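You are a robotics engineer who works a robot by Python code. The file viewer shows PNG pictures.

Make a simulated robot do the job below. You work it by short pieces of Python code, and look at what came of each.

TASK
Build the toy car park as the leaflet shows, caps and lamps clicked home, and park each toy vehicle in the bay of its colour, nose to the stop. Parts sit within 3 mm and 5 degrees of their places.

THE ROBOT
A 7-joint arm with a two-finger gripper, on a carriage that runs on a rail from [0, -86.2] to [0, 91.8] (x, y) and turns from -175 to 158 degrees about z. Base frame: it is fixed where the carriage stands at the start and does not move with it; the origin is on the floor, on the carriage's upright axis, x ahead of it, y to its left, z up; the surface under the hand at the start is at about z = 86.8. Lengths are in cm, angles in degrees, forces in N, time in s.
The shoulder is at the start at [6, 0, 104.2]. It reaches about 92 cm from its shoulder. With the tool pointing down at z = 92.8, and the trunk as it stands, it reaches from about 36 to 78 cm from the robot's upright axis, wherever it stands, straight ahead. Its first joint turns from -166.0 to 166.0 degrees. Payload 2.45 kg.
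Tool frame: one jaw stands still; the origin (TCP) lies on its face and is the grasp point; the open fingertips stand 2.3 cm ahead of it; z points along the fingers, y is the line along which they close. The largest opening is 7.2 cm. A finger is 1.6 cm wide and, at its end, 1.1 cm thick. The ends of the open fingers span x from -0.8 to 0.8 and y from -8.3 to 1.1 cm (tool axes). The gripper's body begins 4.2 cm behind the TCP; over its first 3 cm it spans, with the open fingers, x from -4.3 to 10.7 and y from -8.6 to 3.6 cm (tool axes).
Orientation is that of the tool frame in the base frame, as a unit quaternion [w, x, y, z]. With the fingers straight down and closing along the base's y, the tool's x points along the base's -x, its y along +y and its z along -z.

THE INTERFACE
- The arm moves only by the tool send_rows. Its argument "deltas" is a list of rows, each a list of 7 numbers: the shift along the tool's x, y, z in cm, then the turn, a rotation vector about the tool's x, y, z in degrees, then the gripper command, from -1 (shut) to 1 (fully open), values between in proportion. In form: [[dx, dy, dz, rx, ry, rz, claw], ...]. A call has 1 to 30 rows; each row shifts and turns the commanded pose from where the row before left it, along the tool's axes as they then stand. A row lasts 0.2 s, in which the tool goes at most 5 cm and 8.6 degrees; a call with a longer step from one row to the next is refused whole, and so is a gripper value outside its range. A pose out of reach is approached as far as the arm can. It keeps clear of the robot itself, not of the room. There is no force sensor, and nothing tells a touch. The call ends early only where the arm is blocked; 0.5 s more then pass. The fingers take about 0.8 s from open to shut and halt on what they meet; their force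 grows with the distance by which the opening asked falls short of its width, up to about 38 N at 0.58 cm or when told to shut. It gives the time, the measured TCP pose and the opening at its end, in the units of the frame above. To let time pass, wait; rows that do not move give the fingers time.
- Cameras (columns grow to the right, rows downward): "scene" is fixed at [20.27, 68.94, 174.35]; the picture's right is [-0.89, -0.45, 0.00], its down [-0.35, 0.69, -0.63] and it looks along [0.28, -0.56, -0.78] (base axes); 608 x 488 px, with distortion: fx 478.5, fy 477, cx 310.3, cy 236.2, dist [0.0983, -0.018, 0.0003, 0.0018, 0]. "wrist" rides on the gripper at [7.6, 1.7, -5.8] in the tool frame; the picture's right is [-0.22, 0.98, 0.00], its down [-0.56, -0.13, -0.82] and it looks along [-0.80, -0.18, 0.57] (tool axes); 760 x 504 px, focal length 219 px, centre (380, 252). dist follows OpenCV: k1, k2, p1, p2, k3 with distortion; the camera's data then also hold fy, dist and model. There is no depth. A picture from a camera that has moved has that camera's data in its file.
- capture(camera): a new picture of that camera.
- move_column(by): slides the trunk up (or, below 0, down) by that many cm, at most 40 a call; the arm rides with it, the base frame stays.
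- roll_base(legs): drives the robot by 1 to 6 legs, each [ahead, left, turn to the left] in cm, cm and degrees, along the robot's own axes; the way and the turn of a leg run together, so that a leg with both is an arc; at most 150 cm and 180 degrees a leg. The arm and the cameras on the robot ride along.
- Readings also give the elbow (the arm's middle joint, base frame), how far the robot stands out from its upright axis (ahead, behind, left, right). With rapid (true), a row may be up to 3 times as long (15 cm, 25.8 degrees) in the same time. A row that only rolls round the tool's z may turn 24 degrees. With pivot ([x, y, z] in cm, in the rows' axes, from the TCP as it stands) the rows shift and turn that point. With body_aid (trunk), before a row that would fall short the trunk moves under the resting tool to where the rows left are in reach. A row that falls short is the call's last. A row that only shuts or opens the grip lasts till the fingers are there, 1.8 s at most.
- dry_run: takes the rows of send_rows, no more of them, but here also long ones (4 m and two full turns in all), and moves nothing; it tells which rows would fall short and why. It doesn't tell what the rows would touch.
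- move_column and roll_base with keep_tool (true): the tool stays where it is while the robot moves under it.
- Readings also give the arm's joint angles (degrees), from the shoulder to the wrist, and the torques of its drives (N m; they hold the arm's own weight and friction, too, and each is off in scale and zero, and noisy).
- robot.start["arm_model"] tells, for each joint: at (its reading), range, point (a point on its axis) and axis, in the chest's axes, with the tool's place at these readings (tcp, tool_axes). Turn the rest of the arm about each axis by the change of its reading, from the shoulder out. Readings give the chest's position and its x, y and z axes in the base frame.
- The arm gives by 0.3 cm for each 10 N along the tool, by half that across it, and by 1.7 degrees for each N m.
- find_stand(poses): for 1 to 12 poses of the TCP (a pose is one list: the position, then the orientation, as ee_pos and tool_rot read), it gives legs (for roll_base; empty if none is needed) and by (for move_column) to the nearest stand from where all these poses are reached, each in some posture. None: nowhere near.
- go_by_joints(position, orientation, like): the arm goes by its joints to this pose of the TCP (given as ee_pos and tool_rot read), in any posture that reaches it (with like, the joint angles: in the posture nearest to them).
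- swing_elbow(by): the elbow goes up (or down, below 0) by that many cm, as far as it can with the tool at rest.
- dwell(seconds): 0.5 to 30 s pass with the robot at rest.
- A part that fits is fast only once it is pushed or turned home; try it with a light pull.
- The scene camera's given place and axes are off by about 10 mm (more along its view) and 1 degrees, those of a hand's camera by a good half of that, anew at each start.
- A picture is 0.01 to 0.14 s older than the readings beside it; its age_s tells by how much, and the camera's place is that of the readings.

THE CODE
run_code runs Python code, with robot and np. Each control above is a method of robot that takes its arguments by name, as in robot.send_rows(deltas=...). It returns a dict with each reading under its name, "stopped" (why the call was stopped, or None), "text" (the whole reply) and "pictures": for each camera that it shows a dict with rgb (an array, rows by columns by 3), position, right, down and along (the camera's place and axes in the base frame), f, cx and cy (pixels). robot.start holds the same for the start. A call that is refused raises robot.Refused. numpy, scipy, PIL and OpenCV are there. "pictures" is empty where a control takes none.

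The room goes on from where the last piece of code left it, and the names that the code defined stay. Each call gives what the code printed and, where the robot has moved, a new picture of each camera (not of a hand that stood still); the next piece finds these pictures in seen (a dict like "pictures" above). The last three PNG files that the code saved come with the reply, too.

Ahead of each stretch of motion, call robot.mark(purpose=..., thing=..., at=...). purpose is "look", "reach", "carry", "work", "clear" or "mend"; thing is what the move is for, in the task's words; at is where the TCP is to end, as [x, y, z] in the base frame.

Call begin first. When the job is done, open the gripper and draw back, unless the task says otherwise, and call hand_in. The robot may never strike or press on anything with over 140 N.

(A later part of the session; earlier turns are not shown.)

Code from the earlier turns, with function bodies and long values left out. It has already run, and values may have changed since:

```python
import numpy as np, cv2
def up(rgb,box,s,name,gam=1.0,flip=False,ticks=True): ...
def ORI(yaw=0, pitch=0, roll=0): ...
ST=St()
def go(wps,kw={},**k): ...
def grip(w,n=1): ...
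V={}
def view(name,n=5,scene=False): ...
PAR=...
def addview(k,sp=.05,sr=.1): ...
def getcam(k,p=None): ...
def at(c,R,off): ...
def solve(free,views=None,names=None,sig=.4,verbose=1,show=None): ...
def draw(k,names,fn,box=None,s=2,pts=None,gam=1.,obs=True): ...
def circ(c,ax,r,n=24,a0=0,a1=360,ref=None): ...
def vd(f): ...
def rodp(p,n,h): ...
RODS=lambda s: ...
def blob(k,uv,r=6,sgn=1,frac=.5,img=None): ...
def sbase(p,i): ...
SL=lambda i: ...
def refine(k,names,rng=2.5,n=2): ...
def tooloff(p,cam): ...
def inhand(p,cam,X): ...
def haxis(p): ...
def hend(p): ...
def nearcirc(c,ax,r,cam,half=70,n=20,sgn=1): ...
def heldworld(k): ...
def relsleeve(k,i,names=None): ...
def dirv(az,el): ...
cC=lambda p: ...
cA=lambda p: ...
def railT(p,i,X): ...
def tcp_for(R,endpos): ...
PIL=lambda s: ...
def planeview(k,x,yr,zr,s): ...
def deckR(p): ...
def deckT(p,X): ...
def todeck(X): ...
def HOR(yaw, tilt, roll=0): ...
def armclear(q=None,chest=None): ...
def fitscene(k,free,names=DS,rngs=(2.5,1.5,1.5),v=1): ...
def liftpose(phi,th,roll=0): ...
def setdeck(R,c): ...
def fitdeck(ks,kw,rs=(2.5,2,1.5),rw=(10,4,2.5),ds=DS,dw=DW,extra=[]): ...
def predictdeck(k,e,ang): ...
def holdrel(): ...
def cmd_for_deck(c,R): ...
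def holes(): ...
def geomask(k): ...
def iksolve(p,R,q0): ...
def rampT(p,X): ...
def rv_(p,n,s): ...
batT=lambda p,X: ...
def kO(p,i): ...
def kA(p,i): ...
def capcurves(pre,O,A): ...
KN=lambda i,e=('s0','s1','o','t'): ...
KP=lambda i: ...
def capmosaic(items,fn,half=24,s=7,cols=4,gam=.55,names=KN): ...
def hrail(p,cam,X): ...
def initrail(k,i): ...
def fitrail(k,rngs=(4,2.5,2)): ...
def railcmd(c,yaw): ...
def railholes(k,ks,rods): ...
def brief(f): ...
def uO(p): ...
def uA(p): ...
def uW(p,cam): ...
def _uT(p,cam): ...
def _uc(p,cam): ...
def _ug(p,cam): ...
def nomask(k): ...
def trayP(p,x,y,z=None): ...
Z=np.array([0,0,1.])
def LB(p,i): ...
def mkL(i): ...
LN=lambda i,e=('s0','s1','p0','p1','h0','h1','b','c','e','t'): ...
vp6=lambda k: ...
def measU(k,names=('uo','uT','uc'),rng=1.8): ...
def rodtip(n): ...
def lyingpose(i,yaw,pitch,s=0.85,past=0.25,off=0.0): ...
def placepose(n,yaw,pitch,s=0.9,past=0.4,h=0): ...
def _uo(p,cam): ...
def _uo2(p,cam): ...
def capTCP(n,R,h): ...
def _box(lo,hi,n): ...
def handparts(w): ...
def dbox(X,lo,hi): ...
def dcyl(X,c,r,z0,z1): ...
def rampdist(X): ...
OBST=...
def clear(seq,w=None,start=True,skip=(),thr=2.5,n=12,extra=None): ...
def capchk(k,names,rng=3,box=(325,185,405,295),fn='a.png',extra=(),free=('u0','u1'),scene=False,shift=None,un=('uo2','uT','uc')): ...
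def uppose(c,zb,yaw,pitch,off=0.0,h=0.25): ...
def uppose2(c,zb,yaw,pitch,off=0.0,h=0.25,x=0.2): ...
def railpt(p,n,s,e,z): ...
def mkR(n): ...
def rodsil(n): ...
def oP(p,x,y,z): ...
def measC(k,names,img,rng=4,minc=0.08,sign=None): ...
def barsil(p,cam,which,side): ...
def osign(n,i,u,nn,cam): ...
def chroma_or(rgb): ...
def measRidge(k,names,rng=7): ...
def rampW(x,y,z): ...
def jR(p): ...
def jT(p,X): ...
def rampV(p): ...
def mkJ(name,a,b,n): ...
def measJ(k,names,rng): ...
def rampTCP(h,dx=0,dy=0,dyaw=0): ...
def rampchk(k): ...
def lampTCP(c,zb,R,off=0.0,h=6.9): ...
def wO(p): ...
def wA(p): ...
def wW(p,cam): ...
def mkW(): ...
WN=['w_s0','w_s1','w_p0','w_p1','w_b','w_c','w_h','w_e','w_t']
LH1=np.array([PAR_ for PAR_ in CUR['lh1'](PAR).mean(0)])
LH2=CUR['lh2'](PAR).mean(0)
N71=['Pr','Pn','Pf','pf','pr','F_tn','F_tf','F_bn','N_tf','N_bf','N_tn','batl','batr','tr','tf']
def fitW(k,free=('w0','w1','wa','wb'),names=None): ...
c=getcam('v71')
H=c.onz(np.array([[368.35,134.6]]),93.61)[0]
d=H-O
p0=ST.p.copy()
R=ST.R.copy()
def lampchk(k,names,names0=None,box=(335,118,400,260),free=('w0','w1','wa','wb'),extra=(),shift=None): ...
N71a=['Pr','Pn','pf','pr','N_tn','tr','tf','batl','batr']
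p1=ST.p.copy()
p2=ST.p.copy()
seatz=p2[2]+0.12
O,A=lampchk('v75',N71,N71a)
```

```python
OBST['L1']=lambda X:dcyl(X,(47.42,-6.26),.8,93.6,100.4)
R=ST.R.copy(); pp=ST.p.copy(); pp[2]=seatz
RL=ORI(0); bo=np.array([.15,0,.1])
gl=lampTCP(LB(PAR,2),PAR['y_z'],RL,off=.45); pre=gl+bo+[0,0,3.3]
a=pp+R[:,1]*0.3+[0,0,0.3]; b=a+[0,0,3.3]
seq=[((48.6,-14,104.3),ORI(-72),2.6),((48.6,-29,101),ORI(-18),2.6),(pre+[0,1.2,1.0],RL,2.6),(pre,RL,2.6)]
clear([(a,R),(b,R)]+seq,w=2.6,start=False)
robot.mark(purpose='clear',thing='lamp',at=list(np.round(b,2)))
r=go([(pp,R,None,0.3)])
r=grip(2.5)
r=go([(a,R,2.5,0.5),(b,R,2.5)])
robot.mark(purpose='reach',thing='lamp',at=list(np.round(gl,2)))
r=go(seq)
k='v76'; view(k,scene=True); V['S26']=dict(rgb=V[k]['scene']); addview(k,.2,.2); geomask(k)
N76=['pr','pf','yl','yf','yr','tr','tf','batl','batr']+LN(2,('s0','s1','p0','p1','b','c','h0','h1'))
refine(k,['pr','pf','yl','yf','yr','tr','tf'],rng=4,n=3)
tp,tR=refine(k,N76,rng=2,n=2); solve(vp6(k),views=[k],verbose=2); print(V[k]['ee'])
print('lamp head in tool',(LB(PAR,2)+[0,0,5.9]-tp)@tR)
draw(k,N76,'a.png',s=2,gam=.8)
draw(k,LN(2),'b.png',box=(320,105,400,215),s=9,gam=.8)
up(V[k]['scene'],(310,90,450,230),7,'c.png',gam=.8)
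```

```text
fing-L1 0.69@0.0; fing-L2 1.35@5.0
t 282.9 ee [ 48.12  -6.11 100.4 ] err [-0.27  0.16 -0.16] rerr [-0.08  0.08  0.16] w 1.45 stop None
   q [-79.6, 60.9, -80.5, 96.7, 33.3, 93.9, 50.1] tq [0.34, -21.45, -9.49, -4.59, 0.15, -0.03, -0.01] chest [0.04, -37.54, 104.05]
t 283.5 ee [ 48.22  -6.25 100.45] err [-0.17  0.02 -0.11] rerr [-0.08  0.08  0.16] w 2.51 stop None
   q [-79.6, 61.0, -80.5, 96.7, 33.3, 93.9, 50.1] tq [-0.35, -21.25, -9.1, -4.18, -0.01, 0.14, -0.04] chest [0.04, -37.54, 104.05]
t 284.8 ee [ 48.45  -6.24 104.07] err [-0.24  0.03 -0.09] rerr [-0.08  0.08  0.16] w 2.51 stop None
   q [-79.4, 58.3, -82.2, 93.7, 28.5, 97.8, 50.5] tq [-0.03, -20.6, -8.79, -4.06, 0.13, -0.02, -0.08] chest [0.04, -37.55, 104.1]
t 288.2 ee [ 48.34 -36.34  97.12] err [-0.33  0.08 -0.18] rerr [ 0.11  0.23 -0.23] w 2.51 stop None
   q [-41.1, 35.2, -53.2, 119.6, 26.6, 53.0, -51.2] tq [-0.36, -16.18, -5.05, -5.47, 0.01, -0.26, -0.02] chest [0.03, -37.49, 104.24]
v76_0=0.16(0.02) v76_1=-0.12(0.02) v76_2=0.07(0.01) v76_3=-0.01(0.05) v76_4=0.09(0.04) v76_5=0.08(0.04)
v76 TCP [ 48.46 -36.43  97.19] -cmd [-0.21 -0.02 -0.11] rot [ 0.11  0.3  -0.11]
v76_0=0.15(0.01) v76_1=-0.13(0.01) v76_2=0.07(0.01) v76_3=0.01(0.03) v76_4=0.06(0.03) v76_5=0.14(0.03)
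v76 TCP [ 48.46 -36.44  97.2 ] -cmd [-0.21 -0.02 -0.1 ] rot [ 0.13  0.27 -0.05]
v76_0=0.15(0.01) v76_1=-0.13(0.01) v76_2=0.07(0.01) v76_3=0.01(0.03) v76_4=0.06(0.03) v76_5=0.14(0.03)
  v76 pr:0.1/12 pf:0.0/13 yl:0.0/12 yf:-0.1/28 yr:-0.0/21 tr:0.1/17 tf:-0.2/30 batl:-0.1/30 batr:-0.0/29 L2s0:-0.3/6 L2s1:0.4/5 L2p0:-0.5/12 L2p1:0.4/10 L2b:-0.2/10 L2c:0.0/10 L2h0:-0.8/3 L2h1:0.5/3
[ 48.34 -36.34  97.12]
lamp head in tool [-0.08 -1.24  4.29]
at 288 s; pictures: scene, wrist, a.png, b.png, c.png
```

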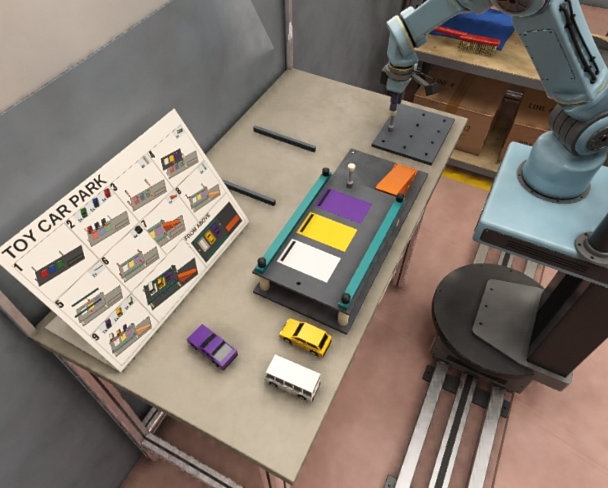

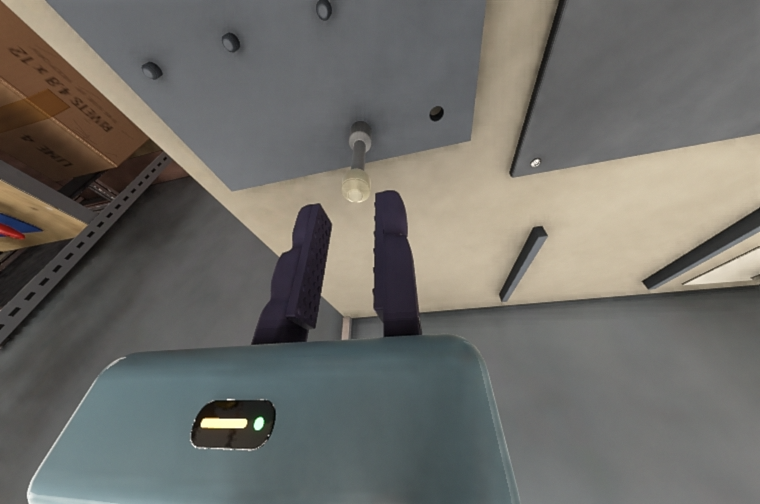

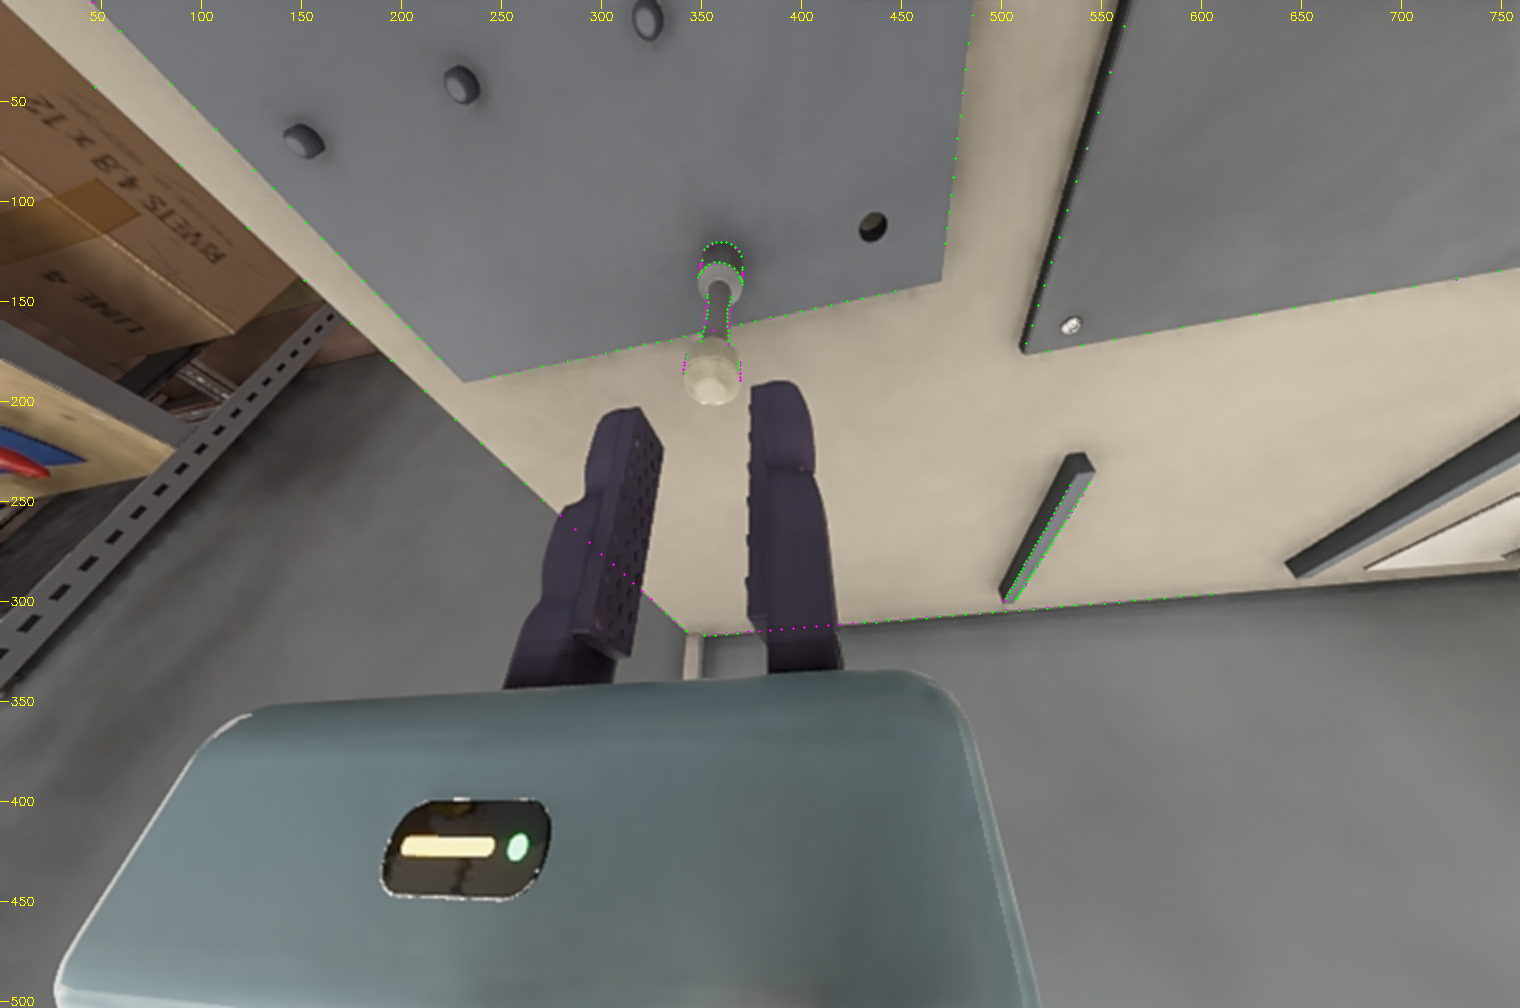

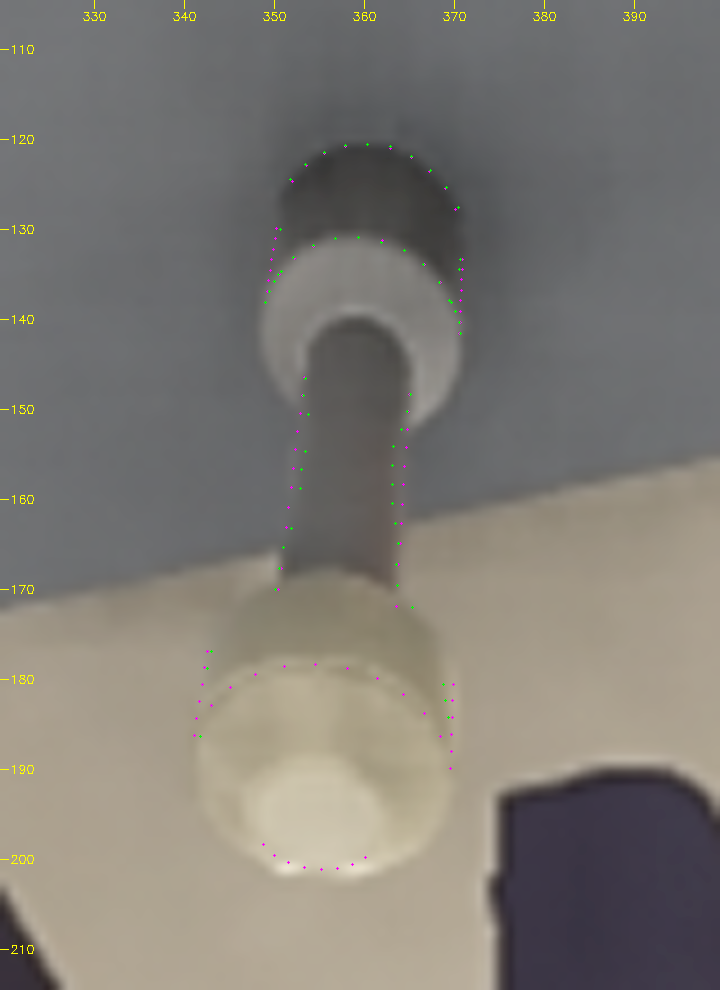

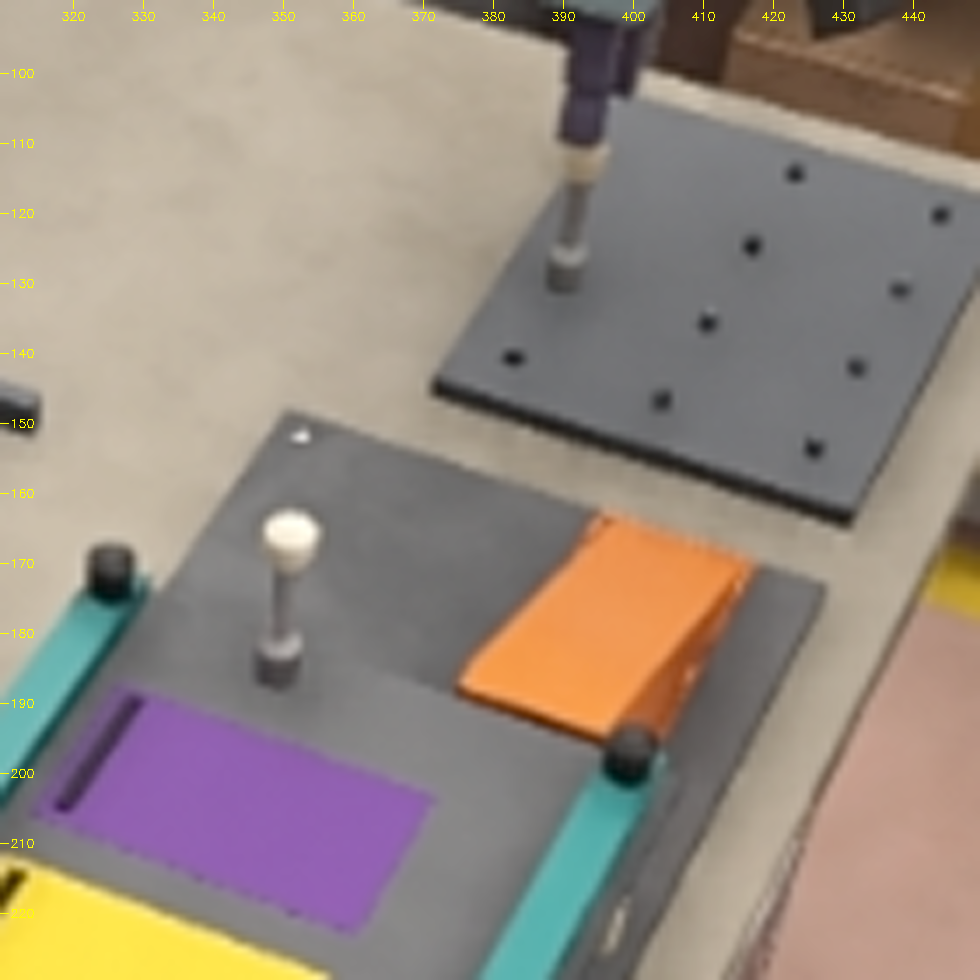

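```python
p0=ST.p.copy(); R=ST.R.copy()
r=go([(p0+R@np.array([-0.08,-0.12,2.8]),R,2.5,2.0),(p0+R@np.array([-0.08,-0.49,3.29]),R,2.2,0.5)])
r=grip(0.9)
k='g16'; view(k,scene=True); addview(k,.2,.2); geomask(k)
N16=['pr','pf','yl','yf','yr','tr','tf','batl','batr']
refine(k,['pr','pf','yl','yf','yr','tr','tf'],rng=4,n=3)
tp,tR=refine(k,N16,rng=2,n=2); solve(vp6(k),views=[k],verbose=2); print(V[k]['ee'])
u=(LB(PAR,2)-tp)@tR; print('lamp base in tool',u,'axis',Z@tR)
PAR.update(w0=u[0],w1=u[1],w2=u[2],wa=0,wb=0,Lpr=0.35)
O,A=fitW(k)
draw(k,WN,'a.png',box=(335,118,400,260),s=8,gam=.8)
print(ST.last.keys())
```

```text
t 289.5 ee [ 48.62 -36.81  93.85] err [-0.13  0.1  -0.16] rerr [0.11 0.23 0.23] w 2.25 stop None
   q [-37.2, 38.2, -48.9, 120.6, 32.0, 48.5, -54.2] tq [-0.2, -17.86, -5.12, -4.68, -0.05, -0.17, -0.02] chest [0.03, -37.5, 104.24]
t 290.6 ee [ 48.63 -36.83  93.85] err [-0.12  0.08 -0.16] rerr [0.11 0.23 0.23] w 1.42 stop None
   q [-37.3, 38.2, -49.0, 120.6, 32.0, 48.5, -54.1] tq [-0.19, -17.03, -4.95, -4.76, -0.01, -0.09, -0.04] chest [0.03, -37.5, 104.24]
g16_0=0.12(0.01) g16_1=0.02(0.02) g16_2=-0.07(0.01) g16_3=0.01(0.04) g16_4=0.07(0.04) g16_5=0.01(0.05)
g16 TCP [ 48.69 -36.92  93.94] -cmd [-0.06 -0.01 -0.07] rot [-0.03  0.31  0.26]
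g16_0=0.10(0.01) g16_1=-0.01(0.02) g16_2=-0.07(0.01) g16_3=0.06(0.04) g16_4=0.04(0.04) g16_5=0.10(0.03)
g16 TCP [ 48.68 -36.93  93.95] -cmd [-0.07 -0.02 -0.07] rot [0.02 0.28 0.35]
g16_0=0.10(0.01) g16_1=-0.01(0.02) g16_2=-0.07(0.01) g16_3=0.06(0.04) g16_4=0.04(0.04) g16_5=0.10(0.03)
  g16 pr:0.2/12 pf:0.0/10 yl:-0.1/12 yf:-0.0/28 yr:-0.1/20 tr:0.1/13 tf:-0.2/29 batl:-0.1/30 batr:-0.0/30
[ 48.63 -36.83  93.85]
lamp base in tool [ 0.13 -0.74  6.94] axis [ 0.  0. -1.]
w0=0.14(0.01) w1=-0.68(0.01) wa=0.15(0.10) wb=-0.62(0.14)
  g16 w_p0:0.6/10 w_p1:-0.7/9 w_h:-0.1/6 w_e:-0.3/4 w_t:-0.3/8 w_s0:0.0/7 w_s1:0.0/6 w_b:-0.1/12 w_c:0.1/12
lamp base [ 48.51 -37.6   87.  ] axis [ 0.   -0.01  1.  ]
dict_keys(['stopped', 'text', 't', 'ee_pos', 'tool_rot', 'gripper_width', 'joint angles', 'joint torques', 'elbow', "joints allow a turn about the tool's z of", 'trunk travel left (down, up)', 'robot x, y, heading', 'stands out', 'chest position', 'chest axes', 'pictures'])
at 291 s; pictures: scene, wrist, a.png
```

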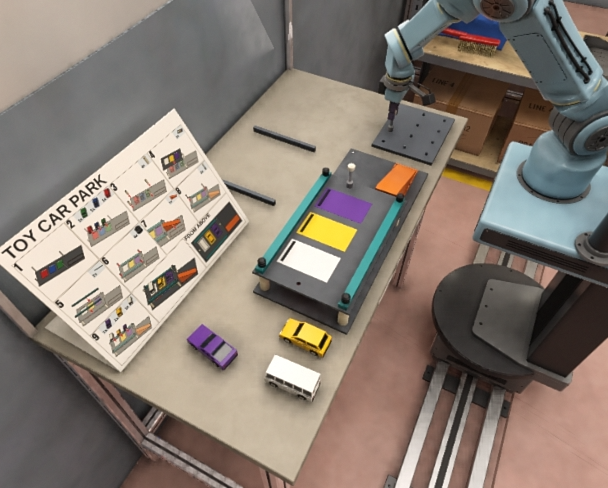

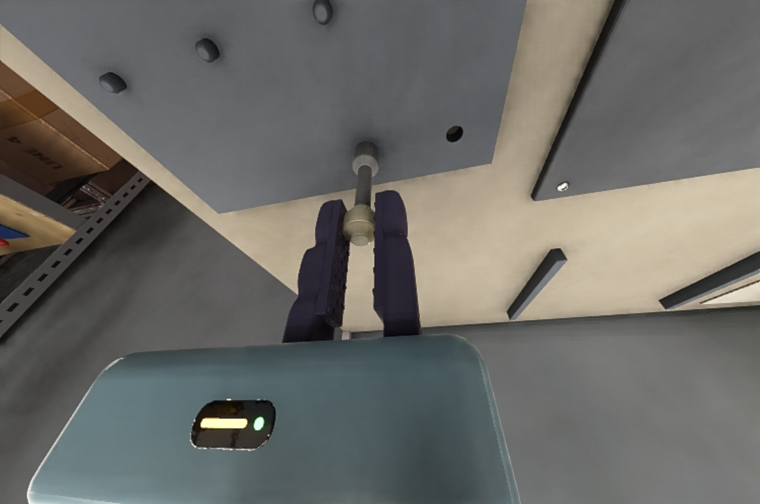

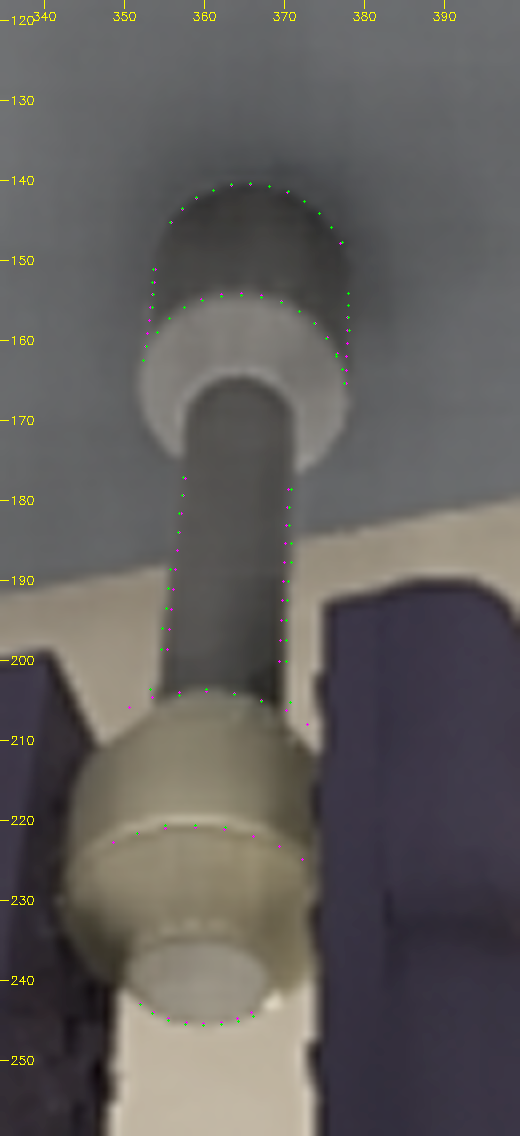

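```python
OBST.pop('L2')
R=ST.R.copy()
hov=LH2+[0,0,2.5]-R@wO(PAR)+np.array([.2,0,.1])
robot.mark(purpose='carry',thing='lamp',at=list(np.round(hov-[0,0,2.5],2)))
r=go([(ST.p+[0,0,1.3],R,None,0.65),(ST.p+[0,0,4.5],R,None),((45,-28,102.8),R,None),((43.2,-19,104),R,None)])
b0=np.array(ST.last['robot x, y, heading']); print(b0, ST.last['stands out'])
r=robot.roll_base(legs=[[0,40,0]])
print(r['stopped'],r['ee_pos'],r['tool_rot'],r['robot x, y, heading'],r['chest position'],r['t'])
b1=np.array(r['robot x, y, heading'])
```

```text
t 293.0 ee [ 43.01 -18.91 103.86] err [-0.19  0.09 -0.14] rerr [0.   0.   0.11] w 1.42 stop None
   q [-74.2, 29.2, -62.9, 117.2, 15.9, 62.5, -23.3] tq [-0.53, -14.16, -4.32, -5.92, -0.01, -0.18, 0.0] chest [0.03, -37.5, 104.28]
[  0.03 -37.89   0.4 ] [48.9, 22.8, 150.4, 69.6]
None [43.04, 21.07, 103.97] [0.0, -0.001, 1.0, 0.001] [-0.25, 2.54, -0.0] [-0.0, 2.55, 104.27] 295.8
at 296 s; pictures: scene, wrist
```

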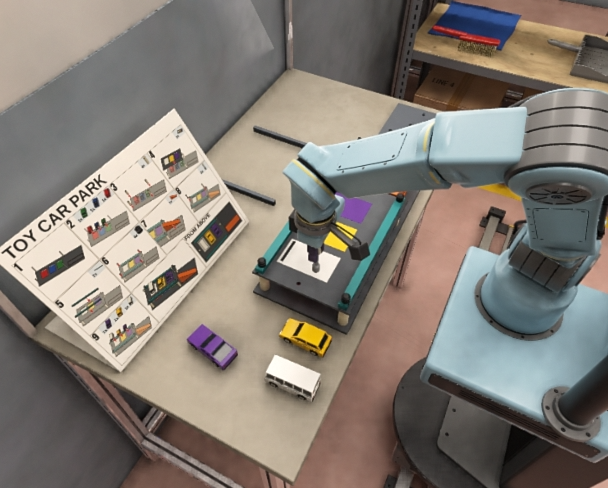

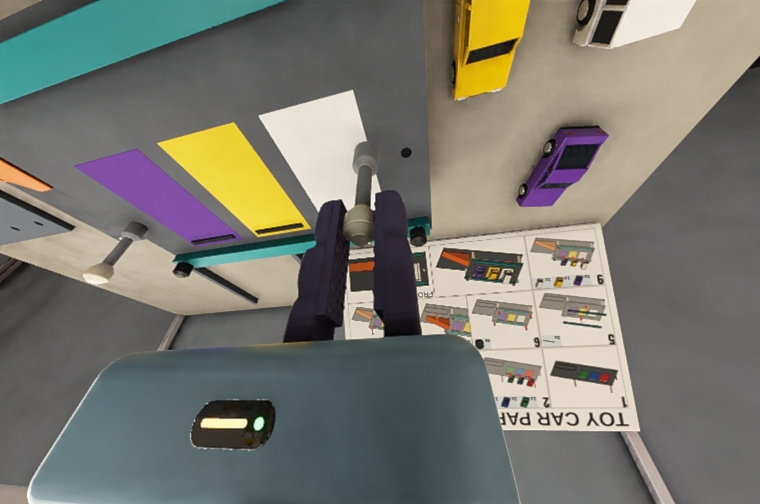

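```python
ST.last=r; ST.p=ST.p+np.array([0,40.04,0])
k='v77'; view(k,scene=True); V['S27']=dict(rgb=V[k]['scene']); addview(k,.25,.25); geomask(k)
N77a=['Pn','Pl','Pr','Yn','Yl','Yr','Wn','Wr','dl','tl','tf','N_tf']
refine(k,N77a,rng=5,n=3)
N77=N77a+['Wl','F_tn','F_tf','F_bn','N_tn','lh2']
tp,tR=refine(k,N77,rng=2,n=2); solve(vp6(k),views=[k],verbose=2); print(V[k]['ee'])
O,A=fitW(k)
c=getcam(k); u=c.proj(LH2[None])[0]; b=blob(k,u,r=8,sgn=-1,frac=0.4); print(u,b,c.onz(np.array([b]),93.61),LH2)
draw(k,N77,'a.png',s=2,gam=.8)
draw(k,WN+['lh2'],'b.png',box=(335,125,425,215),s=10,gam=.8)
```

```text
v77_0=-0.00(0.01) v77_1=-0.15(0.01) v77_2=-0.04(0.01) v77_3=0.10(0.02) v77_4=0.06(0.05) v77_5=0.04(0.03)
v77 TCP [ 43.01  21.09 103.84] -cmd [-0.19  0.05 -0.16] rot [0.08 0.08 0.15]
v77_0=-0.00(0.01) v77_1=-0.15(0.01) v77_2=-0.04(0.01) v77_3=0.10(0.02) v77_4=0.05(0.04) v77_5=0.03(0.03)
v77 TCP [ 43.01  21.09 103.85] -cmd [-0.19  0.05 -0.15] rot [0.08 0.07 0.14]
v77_0=-0.00(0.01) v77_1=-0.15(0.01) v77_2=-0.04(0.01) v77_3=0.10(0.02) v77_4=0.05(0.04) v77_5=0.03(0.03)
  v77 Pn:0.2/14 Pl:-0.0/14 Pr:0.0/14 Yn:-0.0/14 Yl:0.1/13 Yr:-0.3/14 Wn:-0.0/14 Wr:-0.2/10 dl:-0.1/16 tl:-0.1/17 tf:-0.0/28 N_tf:-0.0/26 Wl:0.1/8 F_tn:0.2/24 F_tf:0.2/24 F_bn:-0.1/23 N_tn:-0.1/8 lh2:-0.1/16
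[ 43.04  21.07 103.97]
w0=0.10(0.01) w1=-0.72(0.01) wa=0.59(0.10) wb=-0.31(0.13)
  v77 w_p0:1.1/10 w_p1:-0.3/10 w_h:0.1/4 w_e:-0.0/5 w_t:0.1/7 w_s0:-0.2/7 w_s1:0.2/8 w_b:-0.1/9 w_c:0.4/11
lamp base [42.91 20.38 96.9 ] axis [-0.01 -0.01  1.  ]
[404.82 152.53] [405.79 152.33] [[45.39 22.77 93.61]] [45.39 22.7  93.61]
at 296 s; pictures: a.png, b.png
```

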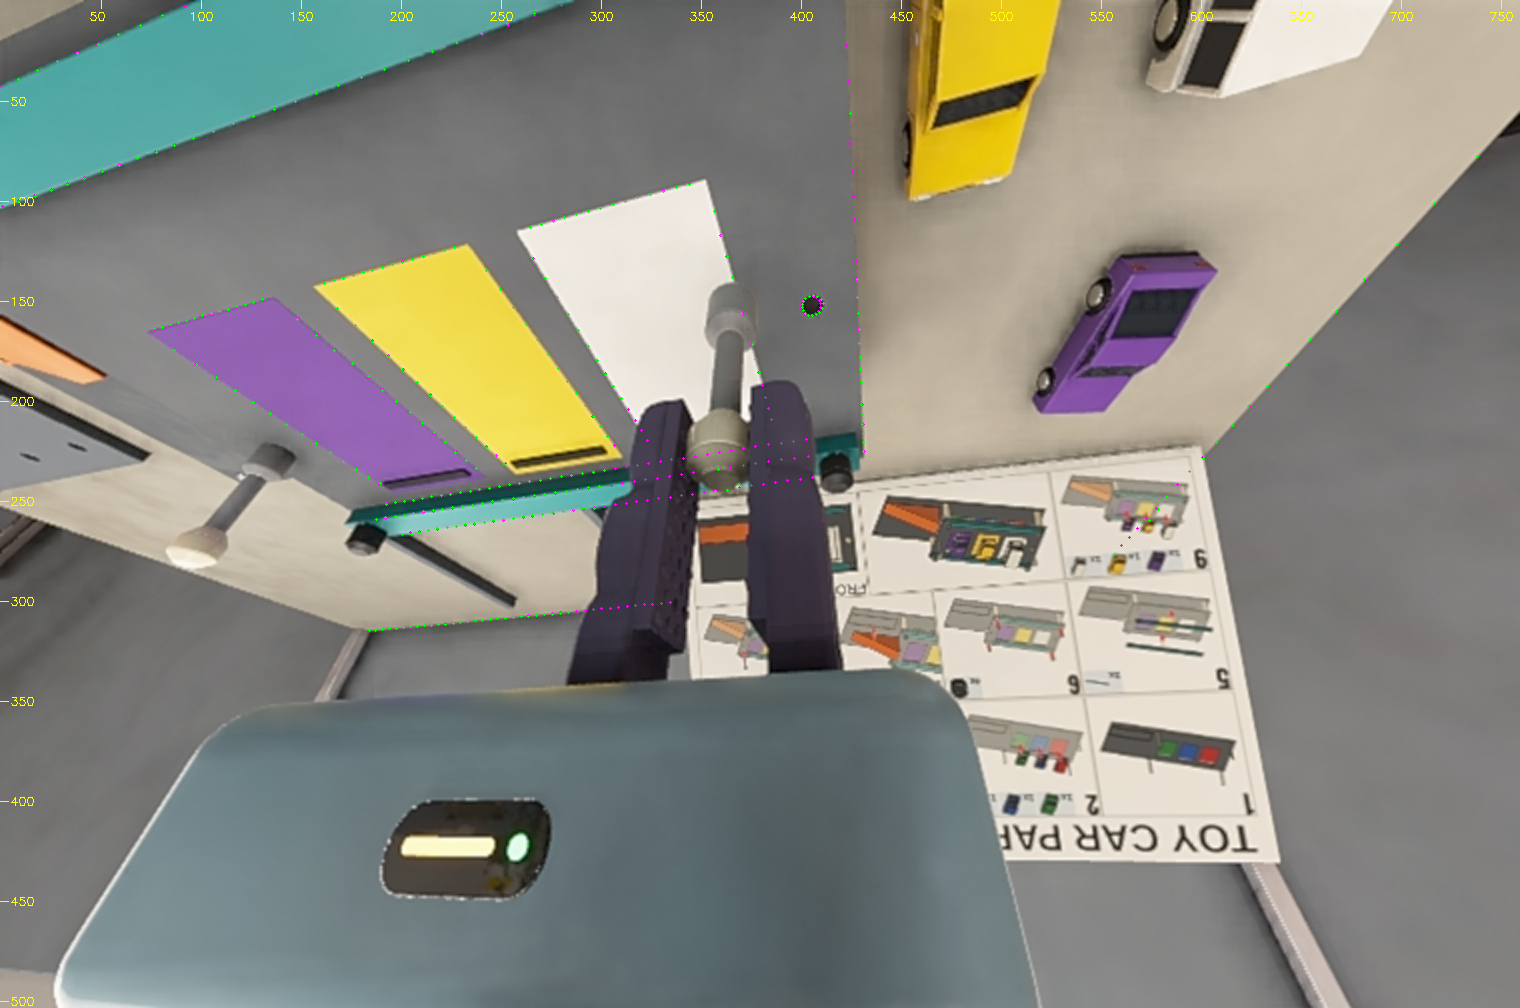

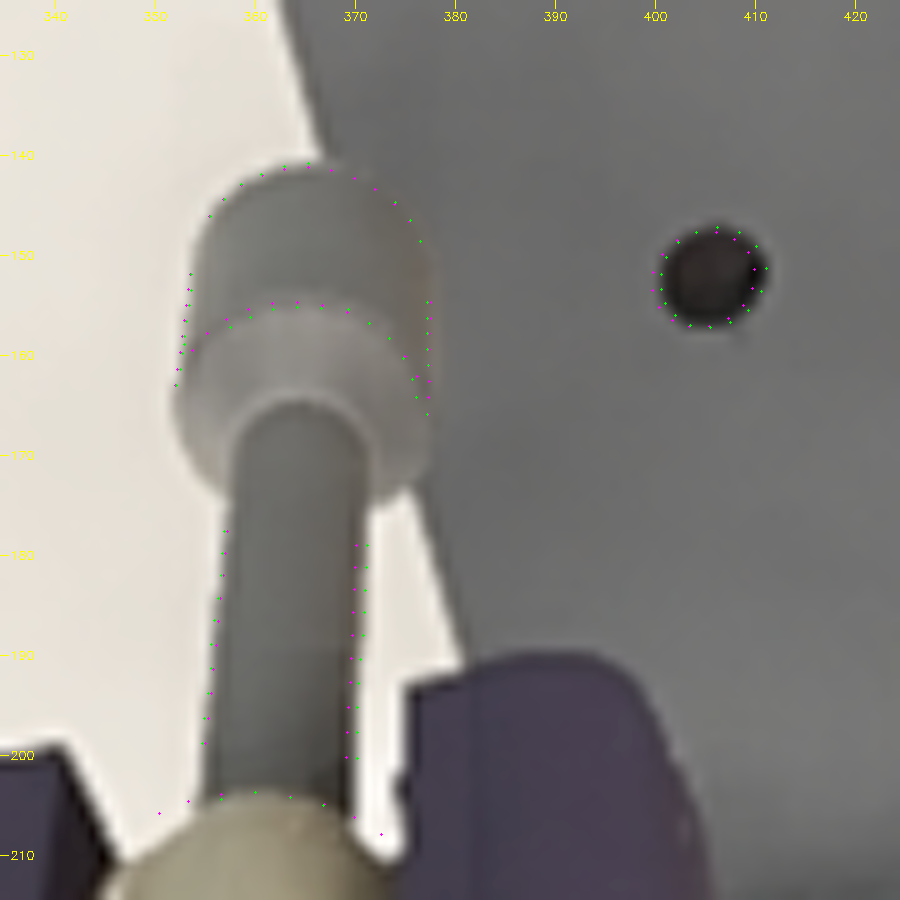

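```python
H2=np.array([45.39,22.76,93.61])
p0=ST.p.copy(); R=ST.R.copy(); d=H2-O; d[2]=0
hz=O[2]-93.58
r=go([(p0+d*0.85-[0,0,1.0],R,None,1.6),(p0+d-[0,0,hz-1.0],R,None,0.7)])
N78=['Pn','Pl','Pr','Yn','Yl','Yr','Wn','Wl','Wr','dl','tl','tf','F_tn','F_tf','F_bn']
O,A=lampchk('v78',N78,['Pn','Pl','Pr','Yn','Yl','Yr','Wn','Wr','dl','tl','tf'],extra=['lh2'],box=(335,118,400,220))
```

```text
t 297.3 ee [ 45.48  23.56 101.61] err [-0.2   0.14 -0.07] rerr [0.   0.   0.11] w 1.42 stop None
   q [-69.8, 34.5, -58.1, 112.8, 19.9, 62.7, -24.1] tq [-0.47, -16.75, -5.41, -5.55, -0.04, -0.17, -0.04] chest [-0.0, 2.59, 104.27]
v78_0=0.03(0.01) v78_1=-0.01(0.01) v78_2=-0.08(0.01) v78_3=0.14(0.02) v78_4=-0.02(0.04) v78_5=0.01(0.02)
v78 TCP [ 45.44  23.49 101.53] -cmd [-0.24  0.07 -0.14] rot [0.07 0.07 0.19]
v78_0=0.03(0.01) v78_1=-0.01(0.01) v78_2=-0.08(0.01) v78_3=0.14(0.02) v78_4=-0.03(0.04) v78_5=0.01(0.02)
v78 TCP [ 45.44  23.49 101.54] -cmd [-0.24  0.07 -0.14] rot [0.07 0.05 0.19]
v78_0=0.03(0.01) v78_1=-0.01(0.01) v78_2=-0.08(0.01) v78_3=0.14(0.02) v78_4=-0.03(0.04) v78_5=0.01(0.02)
  v78 Pn:0.0/7 Pl:-0.2/14 Pr:0.1/13 Yn:-0.1/14 Yl:0.1/14 Yr:-0.2/14 Wn:0.0/14 Wr:-0.2/14 dl:0.0/13 tl:-0.0/15 tf:-0.1/31 Wl:0.1/11 F_tn:0.2/30 F_tf:0.2/29 F_bn:-0.1/29
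[ 45.48  23.56 101.61]
w0=0.12(0.01) w1=-0.66(0.01) wa=0.35(0.10) wb=-0.58(0.13)
  v78 w_p0:0.6/10 w_h:0.2/7 w_e:-0.1/7 w_t:0.0/8 w_s0:0.3/8 w_s1:-1.0/7 w_b:-0.0/11 w_c:0.6/11
lamp base [45.32 22.84 94.59] axis [-0.01 -0.01  1.  ]
at 297 s; pictures: scene, wrist, a.png
```

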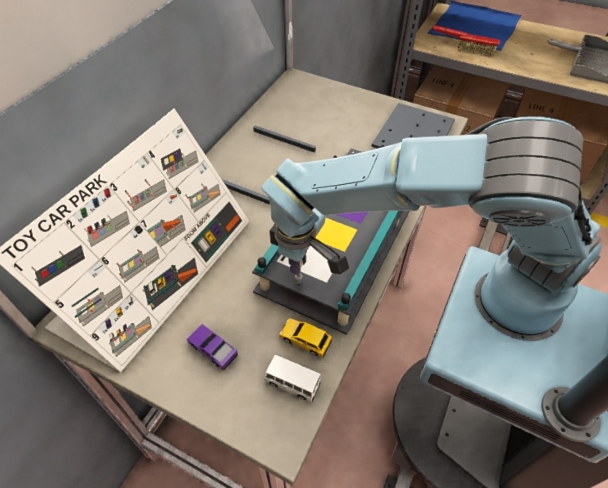

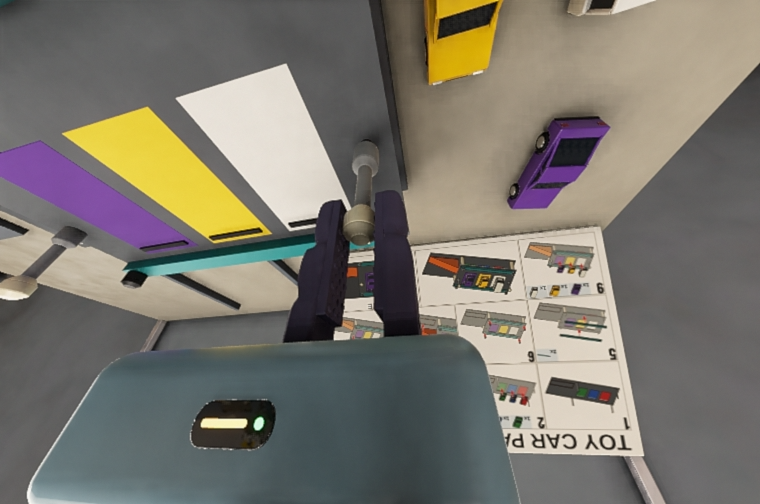

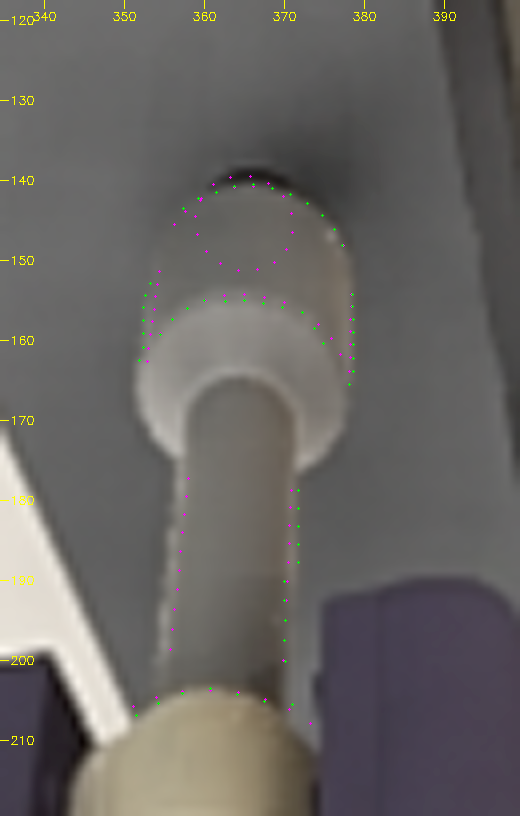

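```python
p1=ST.p.copy(); d=np.array([0.04,-0.04,0])
r=go([(p1+d-[0,0,0.4],R,None,0.4),(p1+d-[0,0,1.15],R,None,0.25)])
O,A=lampchk('v79',N78,['Pn','Pl','Pr','Yn','Yl','Yr','Wn','Wr','dl','tl','tf'],box=(335,118,400,260))
```

```text
t 298.9 ee [ 45.65  23.54 100.63] err [-0.07  0.16  0.1 ] rerr [-0.11  0.11  0.11] w 1.42 stop None
   q [-68.9, 35.5, -57.1, 113.3, 21.4, 61.3, -24.6] tq [-0.26, -15.32, -5.15, -5.3, -0.12, 0.09, 0.0] chest [-0.0, 2.59, 104.27]
v79_0=-0.00(0.01) v79_1=-0.00(0.01) v79_2=-0.10(0.01) v79_3=0.08(0.02) v79_4=0.02(0.04) v79_5=-0.03(0.03)
v79 TCP [ 45.56  23.46 100.47] -cmd [-0.16  0.08 -0.06] rot [-0.05  0.1   0.16]
v79_0=-0.00(0.01) v79_1=-0.00(0.01) v79_2=-0.10(0.01) v79_3=0.08(0.02) v79_4=0.01(0.04) v79_5=-0.03(0.03)
v79 TCP [ 45.56  23.46 100.47] -cmd [-0.16  0.08 -0.06] rot [-0.05  0.09  0.16]
v79_0=-0.00(0.01) v79_1=-0.00(0.01) v79_2=-0.10(0.01) v79_3=0.08(0.02) v79_4=0.01(0.04) v79_5=-0.03(0.03)
  v79 Pn:-0.0/3 Pl:-0.7/14 Pr:0.1/12 Yn:-0.0/14 Yl:0.1/14 Yr:-0.2/14 Wn:0.0/14 Wr:-0.2/14 dl:0.0/12 tl:0.0/17 tf:-0.1/31 Wl:0.1/10 F_tn:0.2/31 F_tf:0.2/29 F_bn:-0.1/31
[ 45.65  23.54 100.63]
w0=0.15(0.01) w1=-0.71(0.01) wa=0.05(0.09) wb=-0.22(0.14)
  v79 w_p0:0.3/7 w_p1:-1.1/8 w_h:0.1/6 w_e:-0.1/6 w_t:-0.0/8 w_s0:-0.0/6 w_s1:-0.1/5 w_b:-0.2/10 w_c:0.3/12
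lamp base [45.4  22.75 93.53] axis [ 0. -0.  1.]
at 299 s; pictures: scene, wrist, a.png
```

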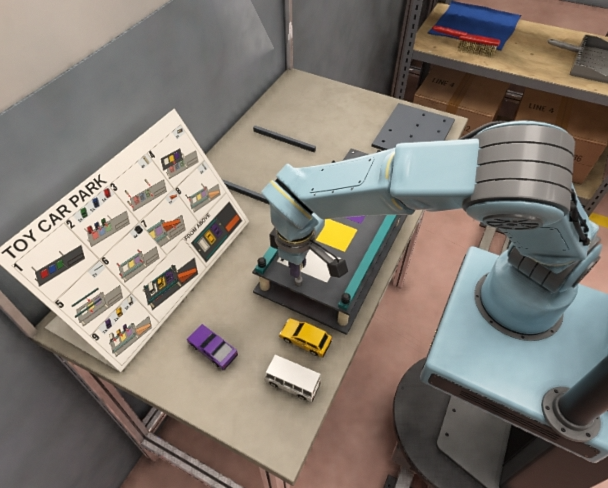

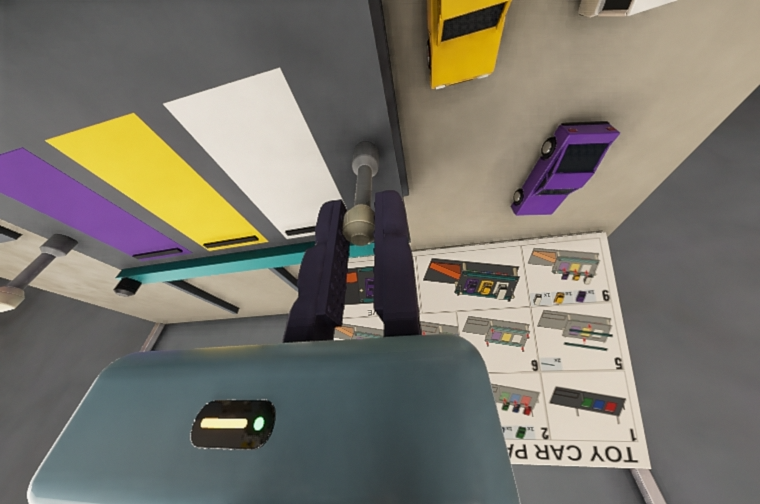

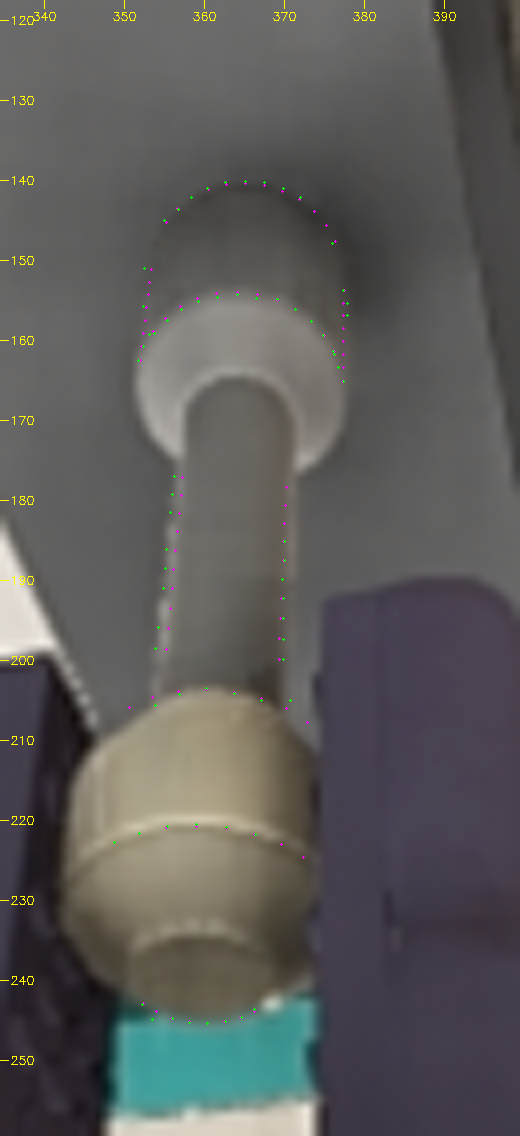

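```python
p2=ST.p.copy(); seatz=p2[2]+0.09
robot.mark(purpose='work',thing='lamp',at=list(np.round(p2,2)))
N0_=['Pn','Pl','Pr','Yn','Yl','Yr','Wn','Wr','dl','tl','tf']
r=go([(p2+[0,0,-0.48],R,None,0.16)])
O,A=lampchk('v80',N78,N0_)
r=go([(np.array([p2[0],p2[1],seatz+0.22]),R,None,0.3)])
O,A=lampchk('v81',N78,N0_)
```

```text
t 300.2 ee [ 45.65  23.54 100.63] err [-0.07  0.16  0.58] rerr [-0.11  0.    0.11] w 1.42 stop None
   q [-68.9, 35.6, -57.0, 113.2, 21.4, 61.2, -24.5] tq [0.67, -10.92, -2.23, -2.0, -0.05, -0.27, -0.05] chest [-0.09, 2.57, 104.37]
v80_0=0.00(0.01) v80_1=0.02(0.01) v80_2=-0.10(0.01) v80_3=0.05(0.02) v80_4=0.03(0.04) v80_5=-0.03(0.03)
v80 TCP [ 45.57  23.47 100.46] -cmd [-0.16  0.09  0.41] rot [-0.1   0.02  0.14]
v80_0=0.00(0.01) v80_1=0.01(0.01) v80_2=-0.09(0.01) v80_3=0.05(0.02) v80_4=0.02(0.04) v80_5=-0.03(0.03)
v80 TCP [ 45.56  23.47 100.47] -cmd [-0.16  0.09  0.42] rot [-0.1   0.01  0.14]
v80_0=0.00(0.01) v80_1=0.01(0.01) v80_2=-0.09(0.01) v80_3=0.05(0.02) v80_4=0.02(0.04) v80_5=-0.04(0.03)
  v80 Pn:0.0/3 Pl:0.2/14 Pr:0.0/11 Yn:-0.1/14 Yl:0.1/14 Yr:-0.2/14 Wn:0.0/14 Wr:-0.2/14 dl:0.0/12 tl:-0.0/17 tf:-0.1/31 Wl:0.1/10 F_tn:0.2/31 F_tf:0.2/29 F_bn:-0.1/31
[ 45.65  23.54 100.63]
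w0=0.16(0.01) w1=-0.70(0.01) wa=-0.05(0.09) wb=-0.29(0.15)
  v80 w_p0:0.3/3 w_p1:-1.2/6 w_h:0.1/6 w_e:-0.1/7 w_t:-0.0/7 w_s0:0.8/7 w_s1:-0.3/5 w_b:-0.2/9 w_c:0.3/12
lamp base [45.4  22.76 93.52] axis [ 0. -0.  1.]
t 301.3 ee [ 45.44  23.5  100.59] err [-0.28  0.12 -0.25] rerr [0.   0.11 0.11] w 1.42 stop None
   q [-68.9, 35.2, -57.0, 113.3, 21.2, 61.3, -24.4] tq [-0.14, -18.38, -5.73, -6.76, 0.14, -0.22, -0.11] chest [-0.06, 2.64, 104.19]
v81_0=-0.00(0.01) v81_1=-0.11(0.01) v81_2=-0.06(0.01) v81_3=-0.07(0.02) v81_4=-0.05(0.04) v81_5=0.13(0.03)
v81 TCP [ 45.56  23.47 100.52] -cmd [-0.16  0.09 -0.32] rot [0.03 0.02 0.17]
v81_0=-0.00(0.01) v81_1=-0.11(0.01) v81_2=-0.06(0.01) v81_3=-0.08(0.02) v81_4=-0.06(0.04) v81_5=0.13(0.03)
v81 TCP [ 45.56  23.47 100.52] -cmd [-0.16  0.09 -0.32] rot [0.02 0.02 0.18]
v81_0=-0.00(0.01) v81_1=-0.11(0.01) v81_2=-0.06(0.01) v81_3=-0.08(0.02) v81_4=-0.06(0.04) v81_5=0.13(0.03)
  v81 Pl:0.2/14 Pr:0.4/11 Yn:-0.1/14 Yl:0.0/14 Yr:-0.2/14 Wn:0.0/14 Wr:-0.3/14 dl:0.2/12 tl:-0.1/17 tf:-0.0/31 Pn:0.1/3 Wl:0.0/10 F_tn:0.2/31 F_tf:0.1/28 F_bn:-0.2/31
[ 45.44  23.5  100.59]
w0=0.15(0.01) w1=-0.72(0.01) wa=0.06(0.11) wb=-0.21(0.15)
  v81 w_p0:0.1/3 w_p1:-1.1/10 w_h:0.1/5 w_e:-0.1/6 w_t:0.0/7 w_s0:0.8/8 w_s1:-0.2/7 w_b:0.2/8 w_c:0.1/12
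lamp base [45.41 22.76 93.57] axis [-0. -0.  1.]
at 301 s; pictures: scene, wrist, a.png
```

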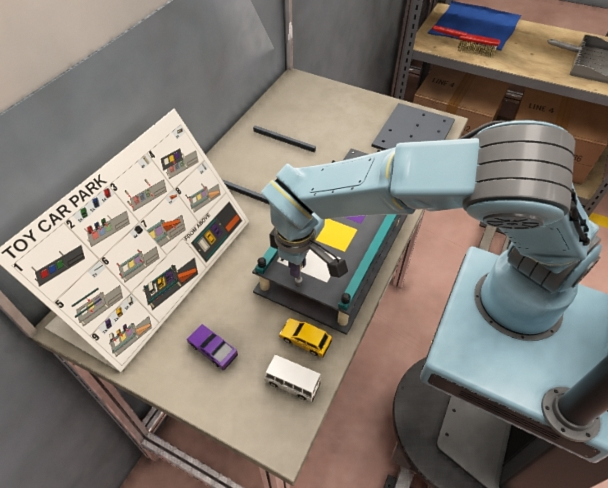

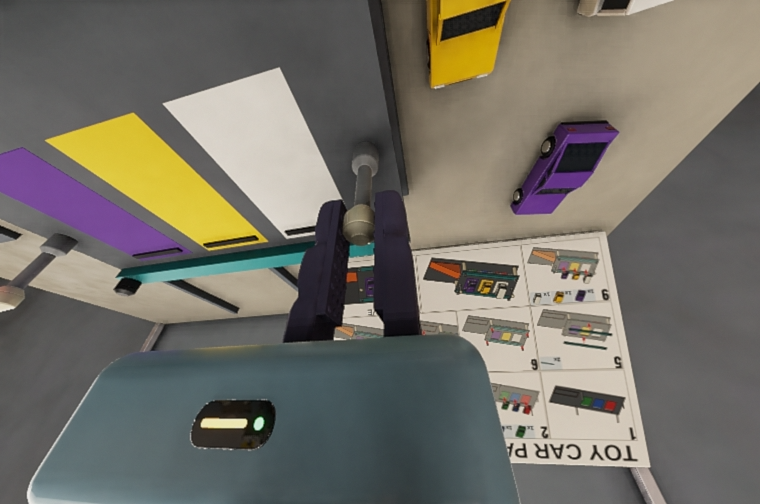

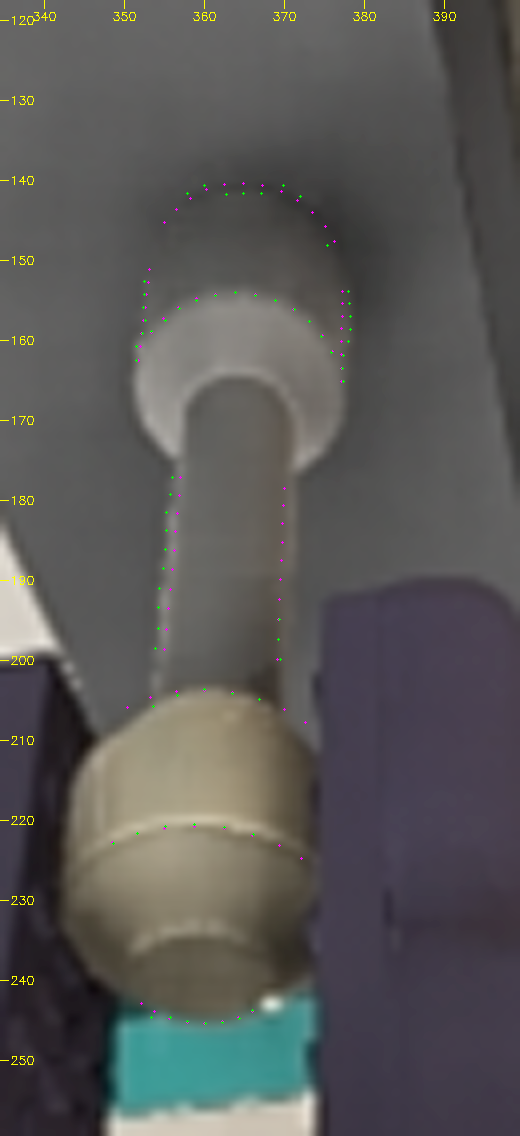

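```python
def whereseen(X,maxd=40):
    out=[]
    for kk in V:
        if kk[0] in 'vg' and 'ee' in V[kk] and '%s_0'%kk in PAR:
            c=getcam(kk); u=c.proj(np.array([X],float))[0]; d=np.array(X)-c.pos
            if 15<u[0]<745 and 15<u[1]<490 and d@c.R[:,2]>0 and np.linalg.norm(d)<maxd:
                m=V[kk].get('mask')
                if m is not None and m.shape==(504,760) and m[int(u[1]),int(u[0])]: continue
                out.append((kk,np.round(u).astype(int).tolist(),round(float(np.linalg.norm(d)))))
    return out
for nm,X in dict(purple=(55,40,87.5),yellow=(40.3,30,87.5),white=(39,38.7,88)).items(): print(nm,whereseen(X))
```

```text
purple [('v2', [414, 191], 25), ('g3', [181, 236], 17), ('v10', [707, 216], 27), ('v11', [642, 151], 32), ('v14', [522, 223], 37), ('v15', [529, 235], 36), ('v19', [597, 64], 27), ('v56', [265, 193], 38), ('v57', [257, 183], 37), ('v58', [256, 182], 37), ('v59', [257, 183], 37), ('v60', [254, 179], 37), ('v62', [500, 151], 28), ('v63', [504, 167], 27), ('v64', [505, 169], 27), ('v65', [505, 170], 27), ('v77', [563, 169], 34), ('v78', [558, 167], 30), ('v79', [565, 172], 29), ('v80', [565, 172], 29), ('v81', [564, 172], 29)]
yellow [('v2', [236, 41], 22), ('v4', [99, 267], 38), ('v5', [103, 259], 39), ('v6', [638, 127], 18), ('g2', [715, 181], 16), ('v7', [143, 281], 30), ('v8', [164, 248], 31), ('v9', [426, 256], 21), ('g3', [436, 294], 20), ('v14', [453, 137], 24), ('v15', [459, 148], 22), ('v34', [481, 272], 34), ('v35', [471, 273], 34), ('v36', [463, 274], 33), ('v39', [498, 258], 35), ('v40', [502, 267], 34)]
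white [('v6', [455, 180], 14), ('g2', [478, 235], 11), ('v7', [87, 299], 38), ('v8', [111, 268], 39), ('v9', [358, 286], 26), ('g3', [360, 320], 24), ('v14', [566, 101], 26), ('v15', [583, 111], 25), ('v56', [243, 289], 28), ('v57', [230, 282], 26), ('v58', [228, 281], 26), ('v59', [229, 282], 26), ('v60', [226, 279], 26)]
at 301 s; pictures: none, as the robot has not moved
```

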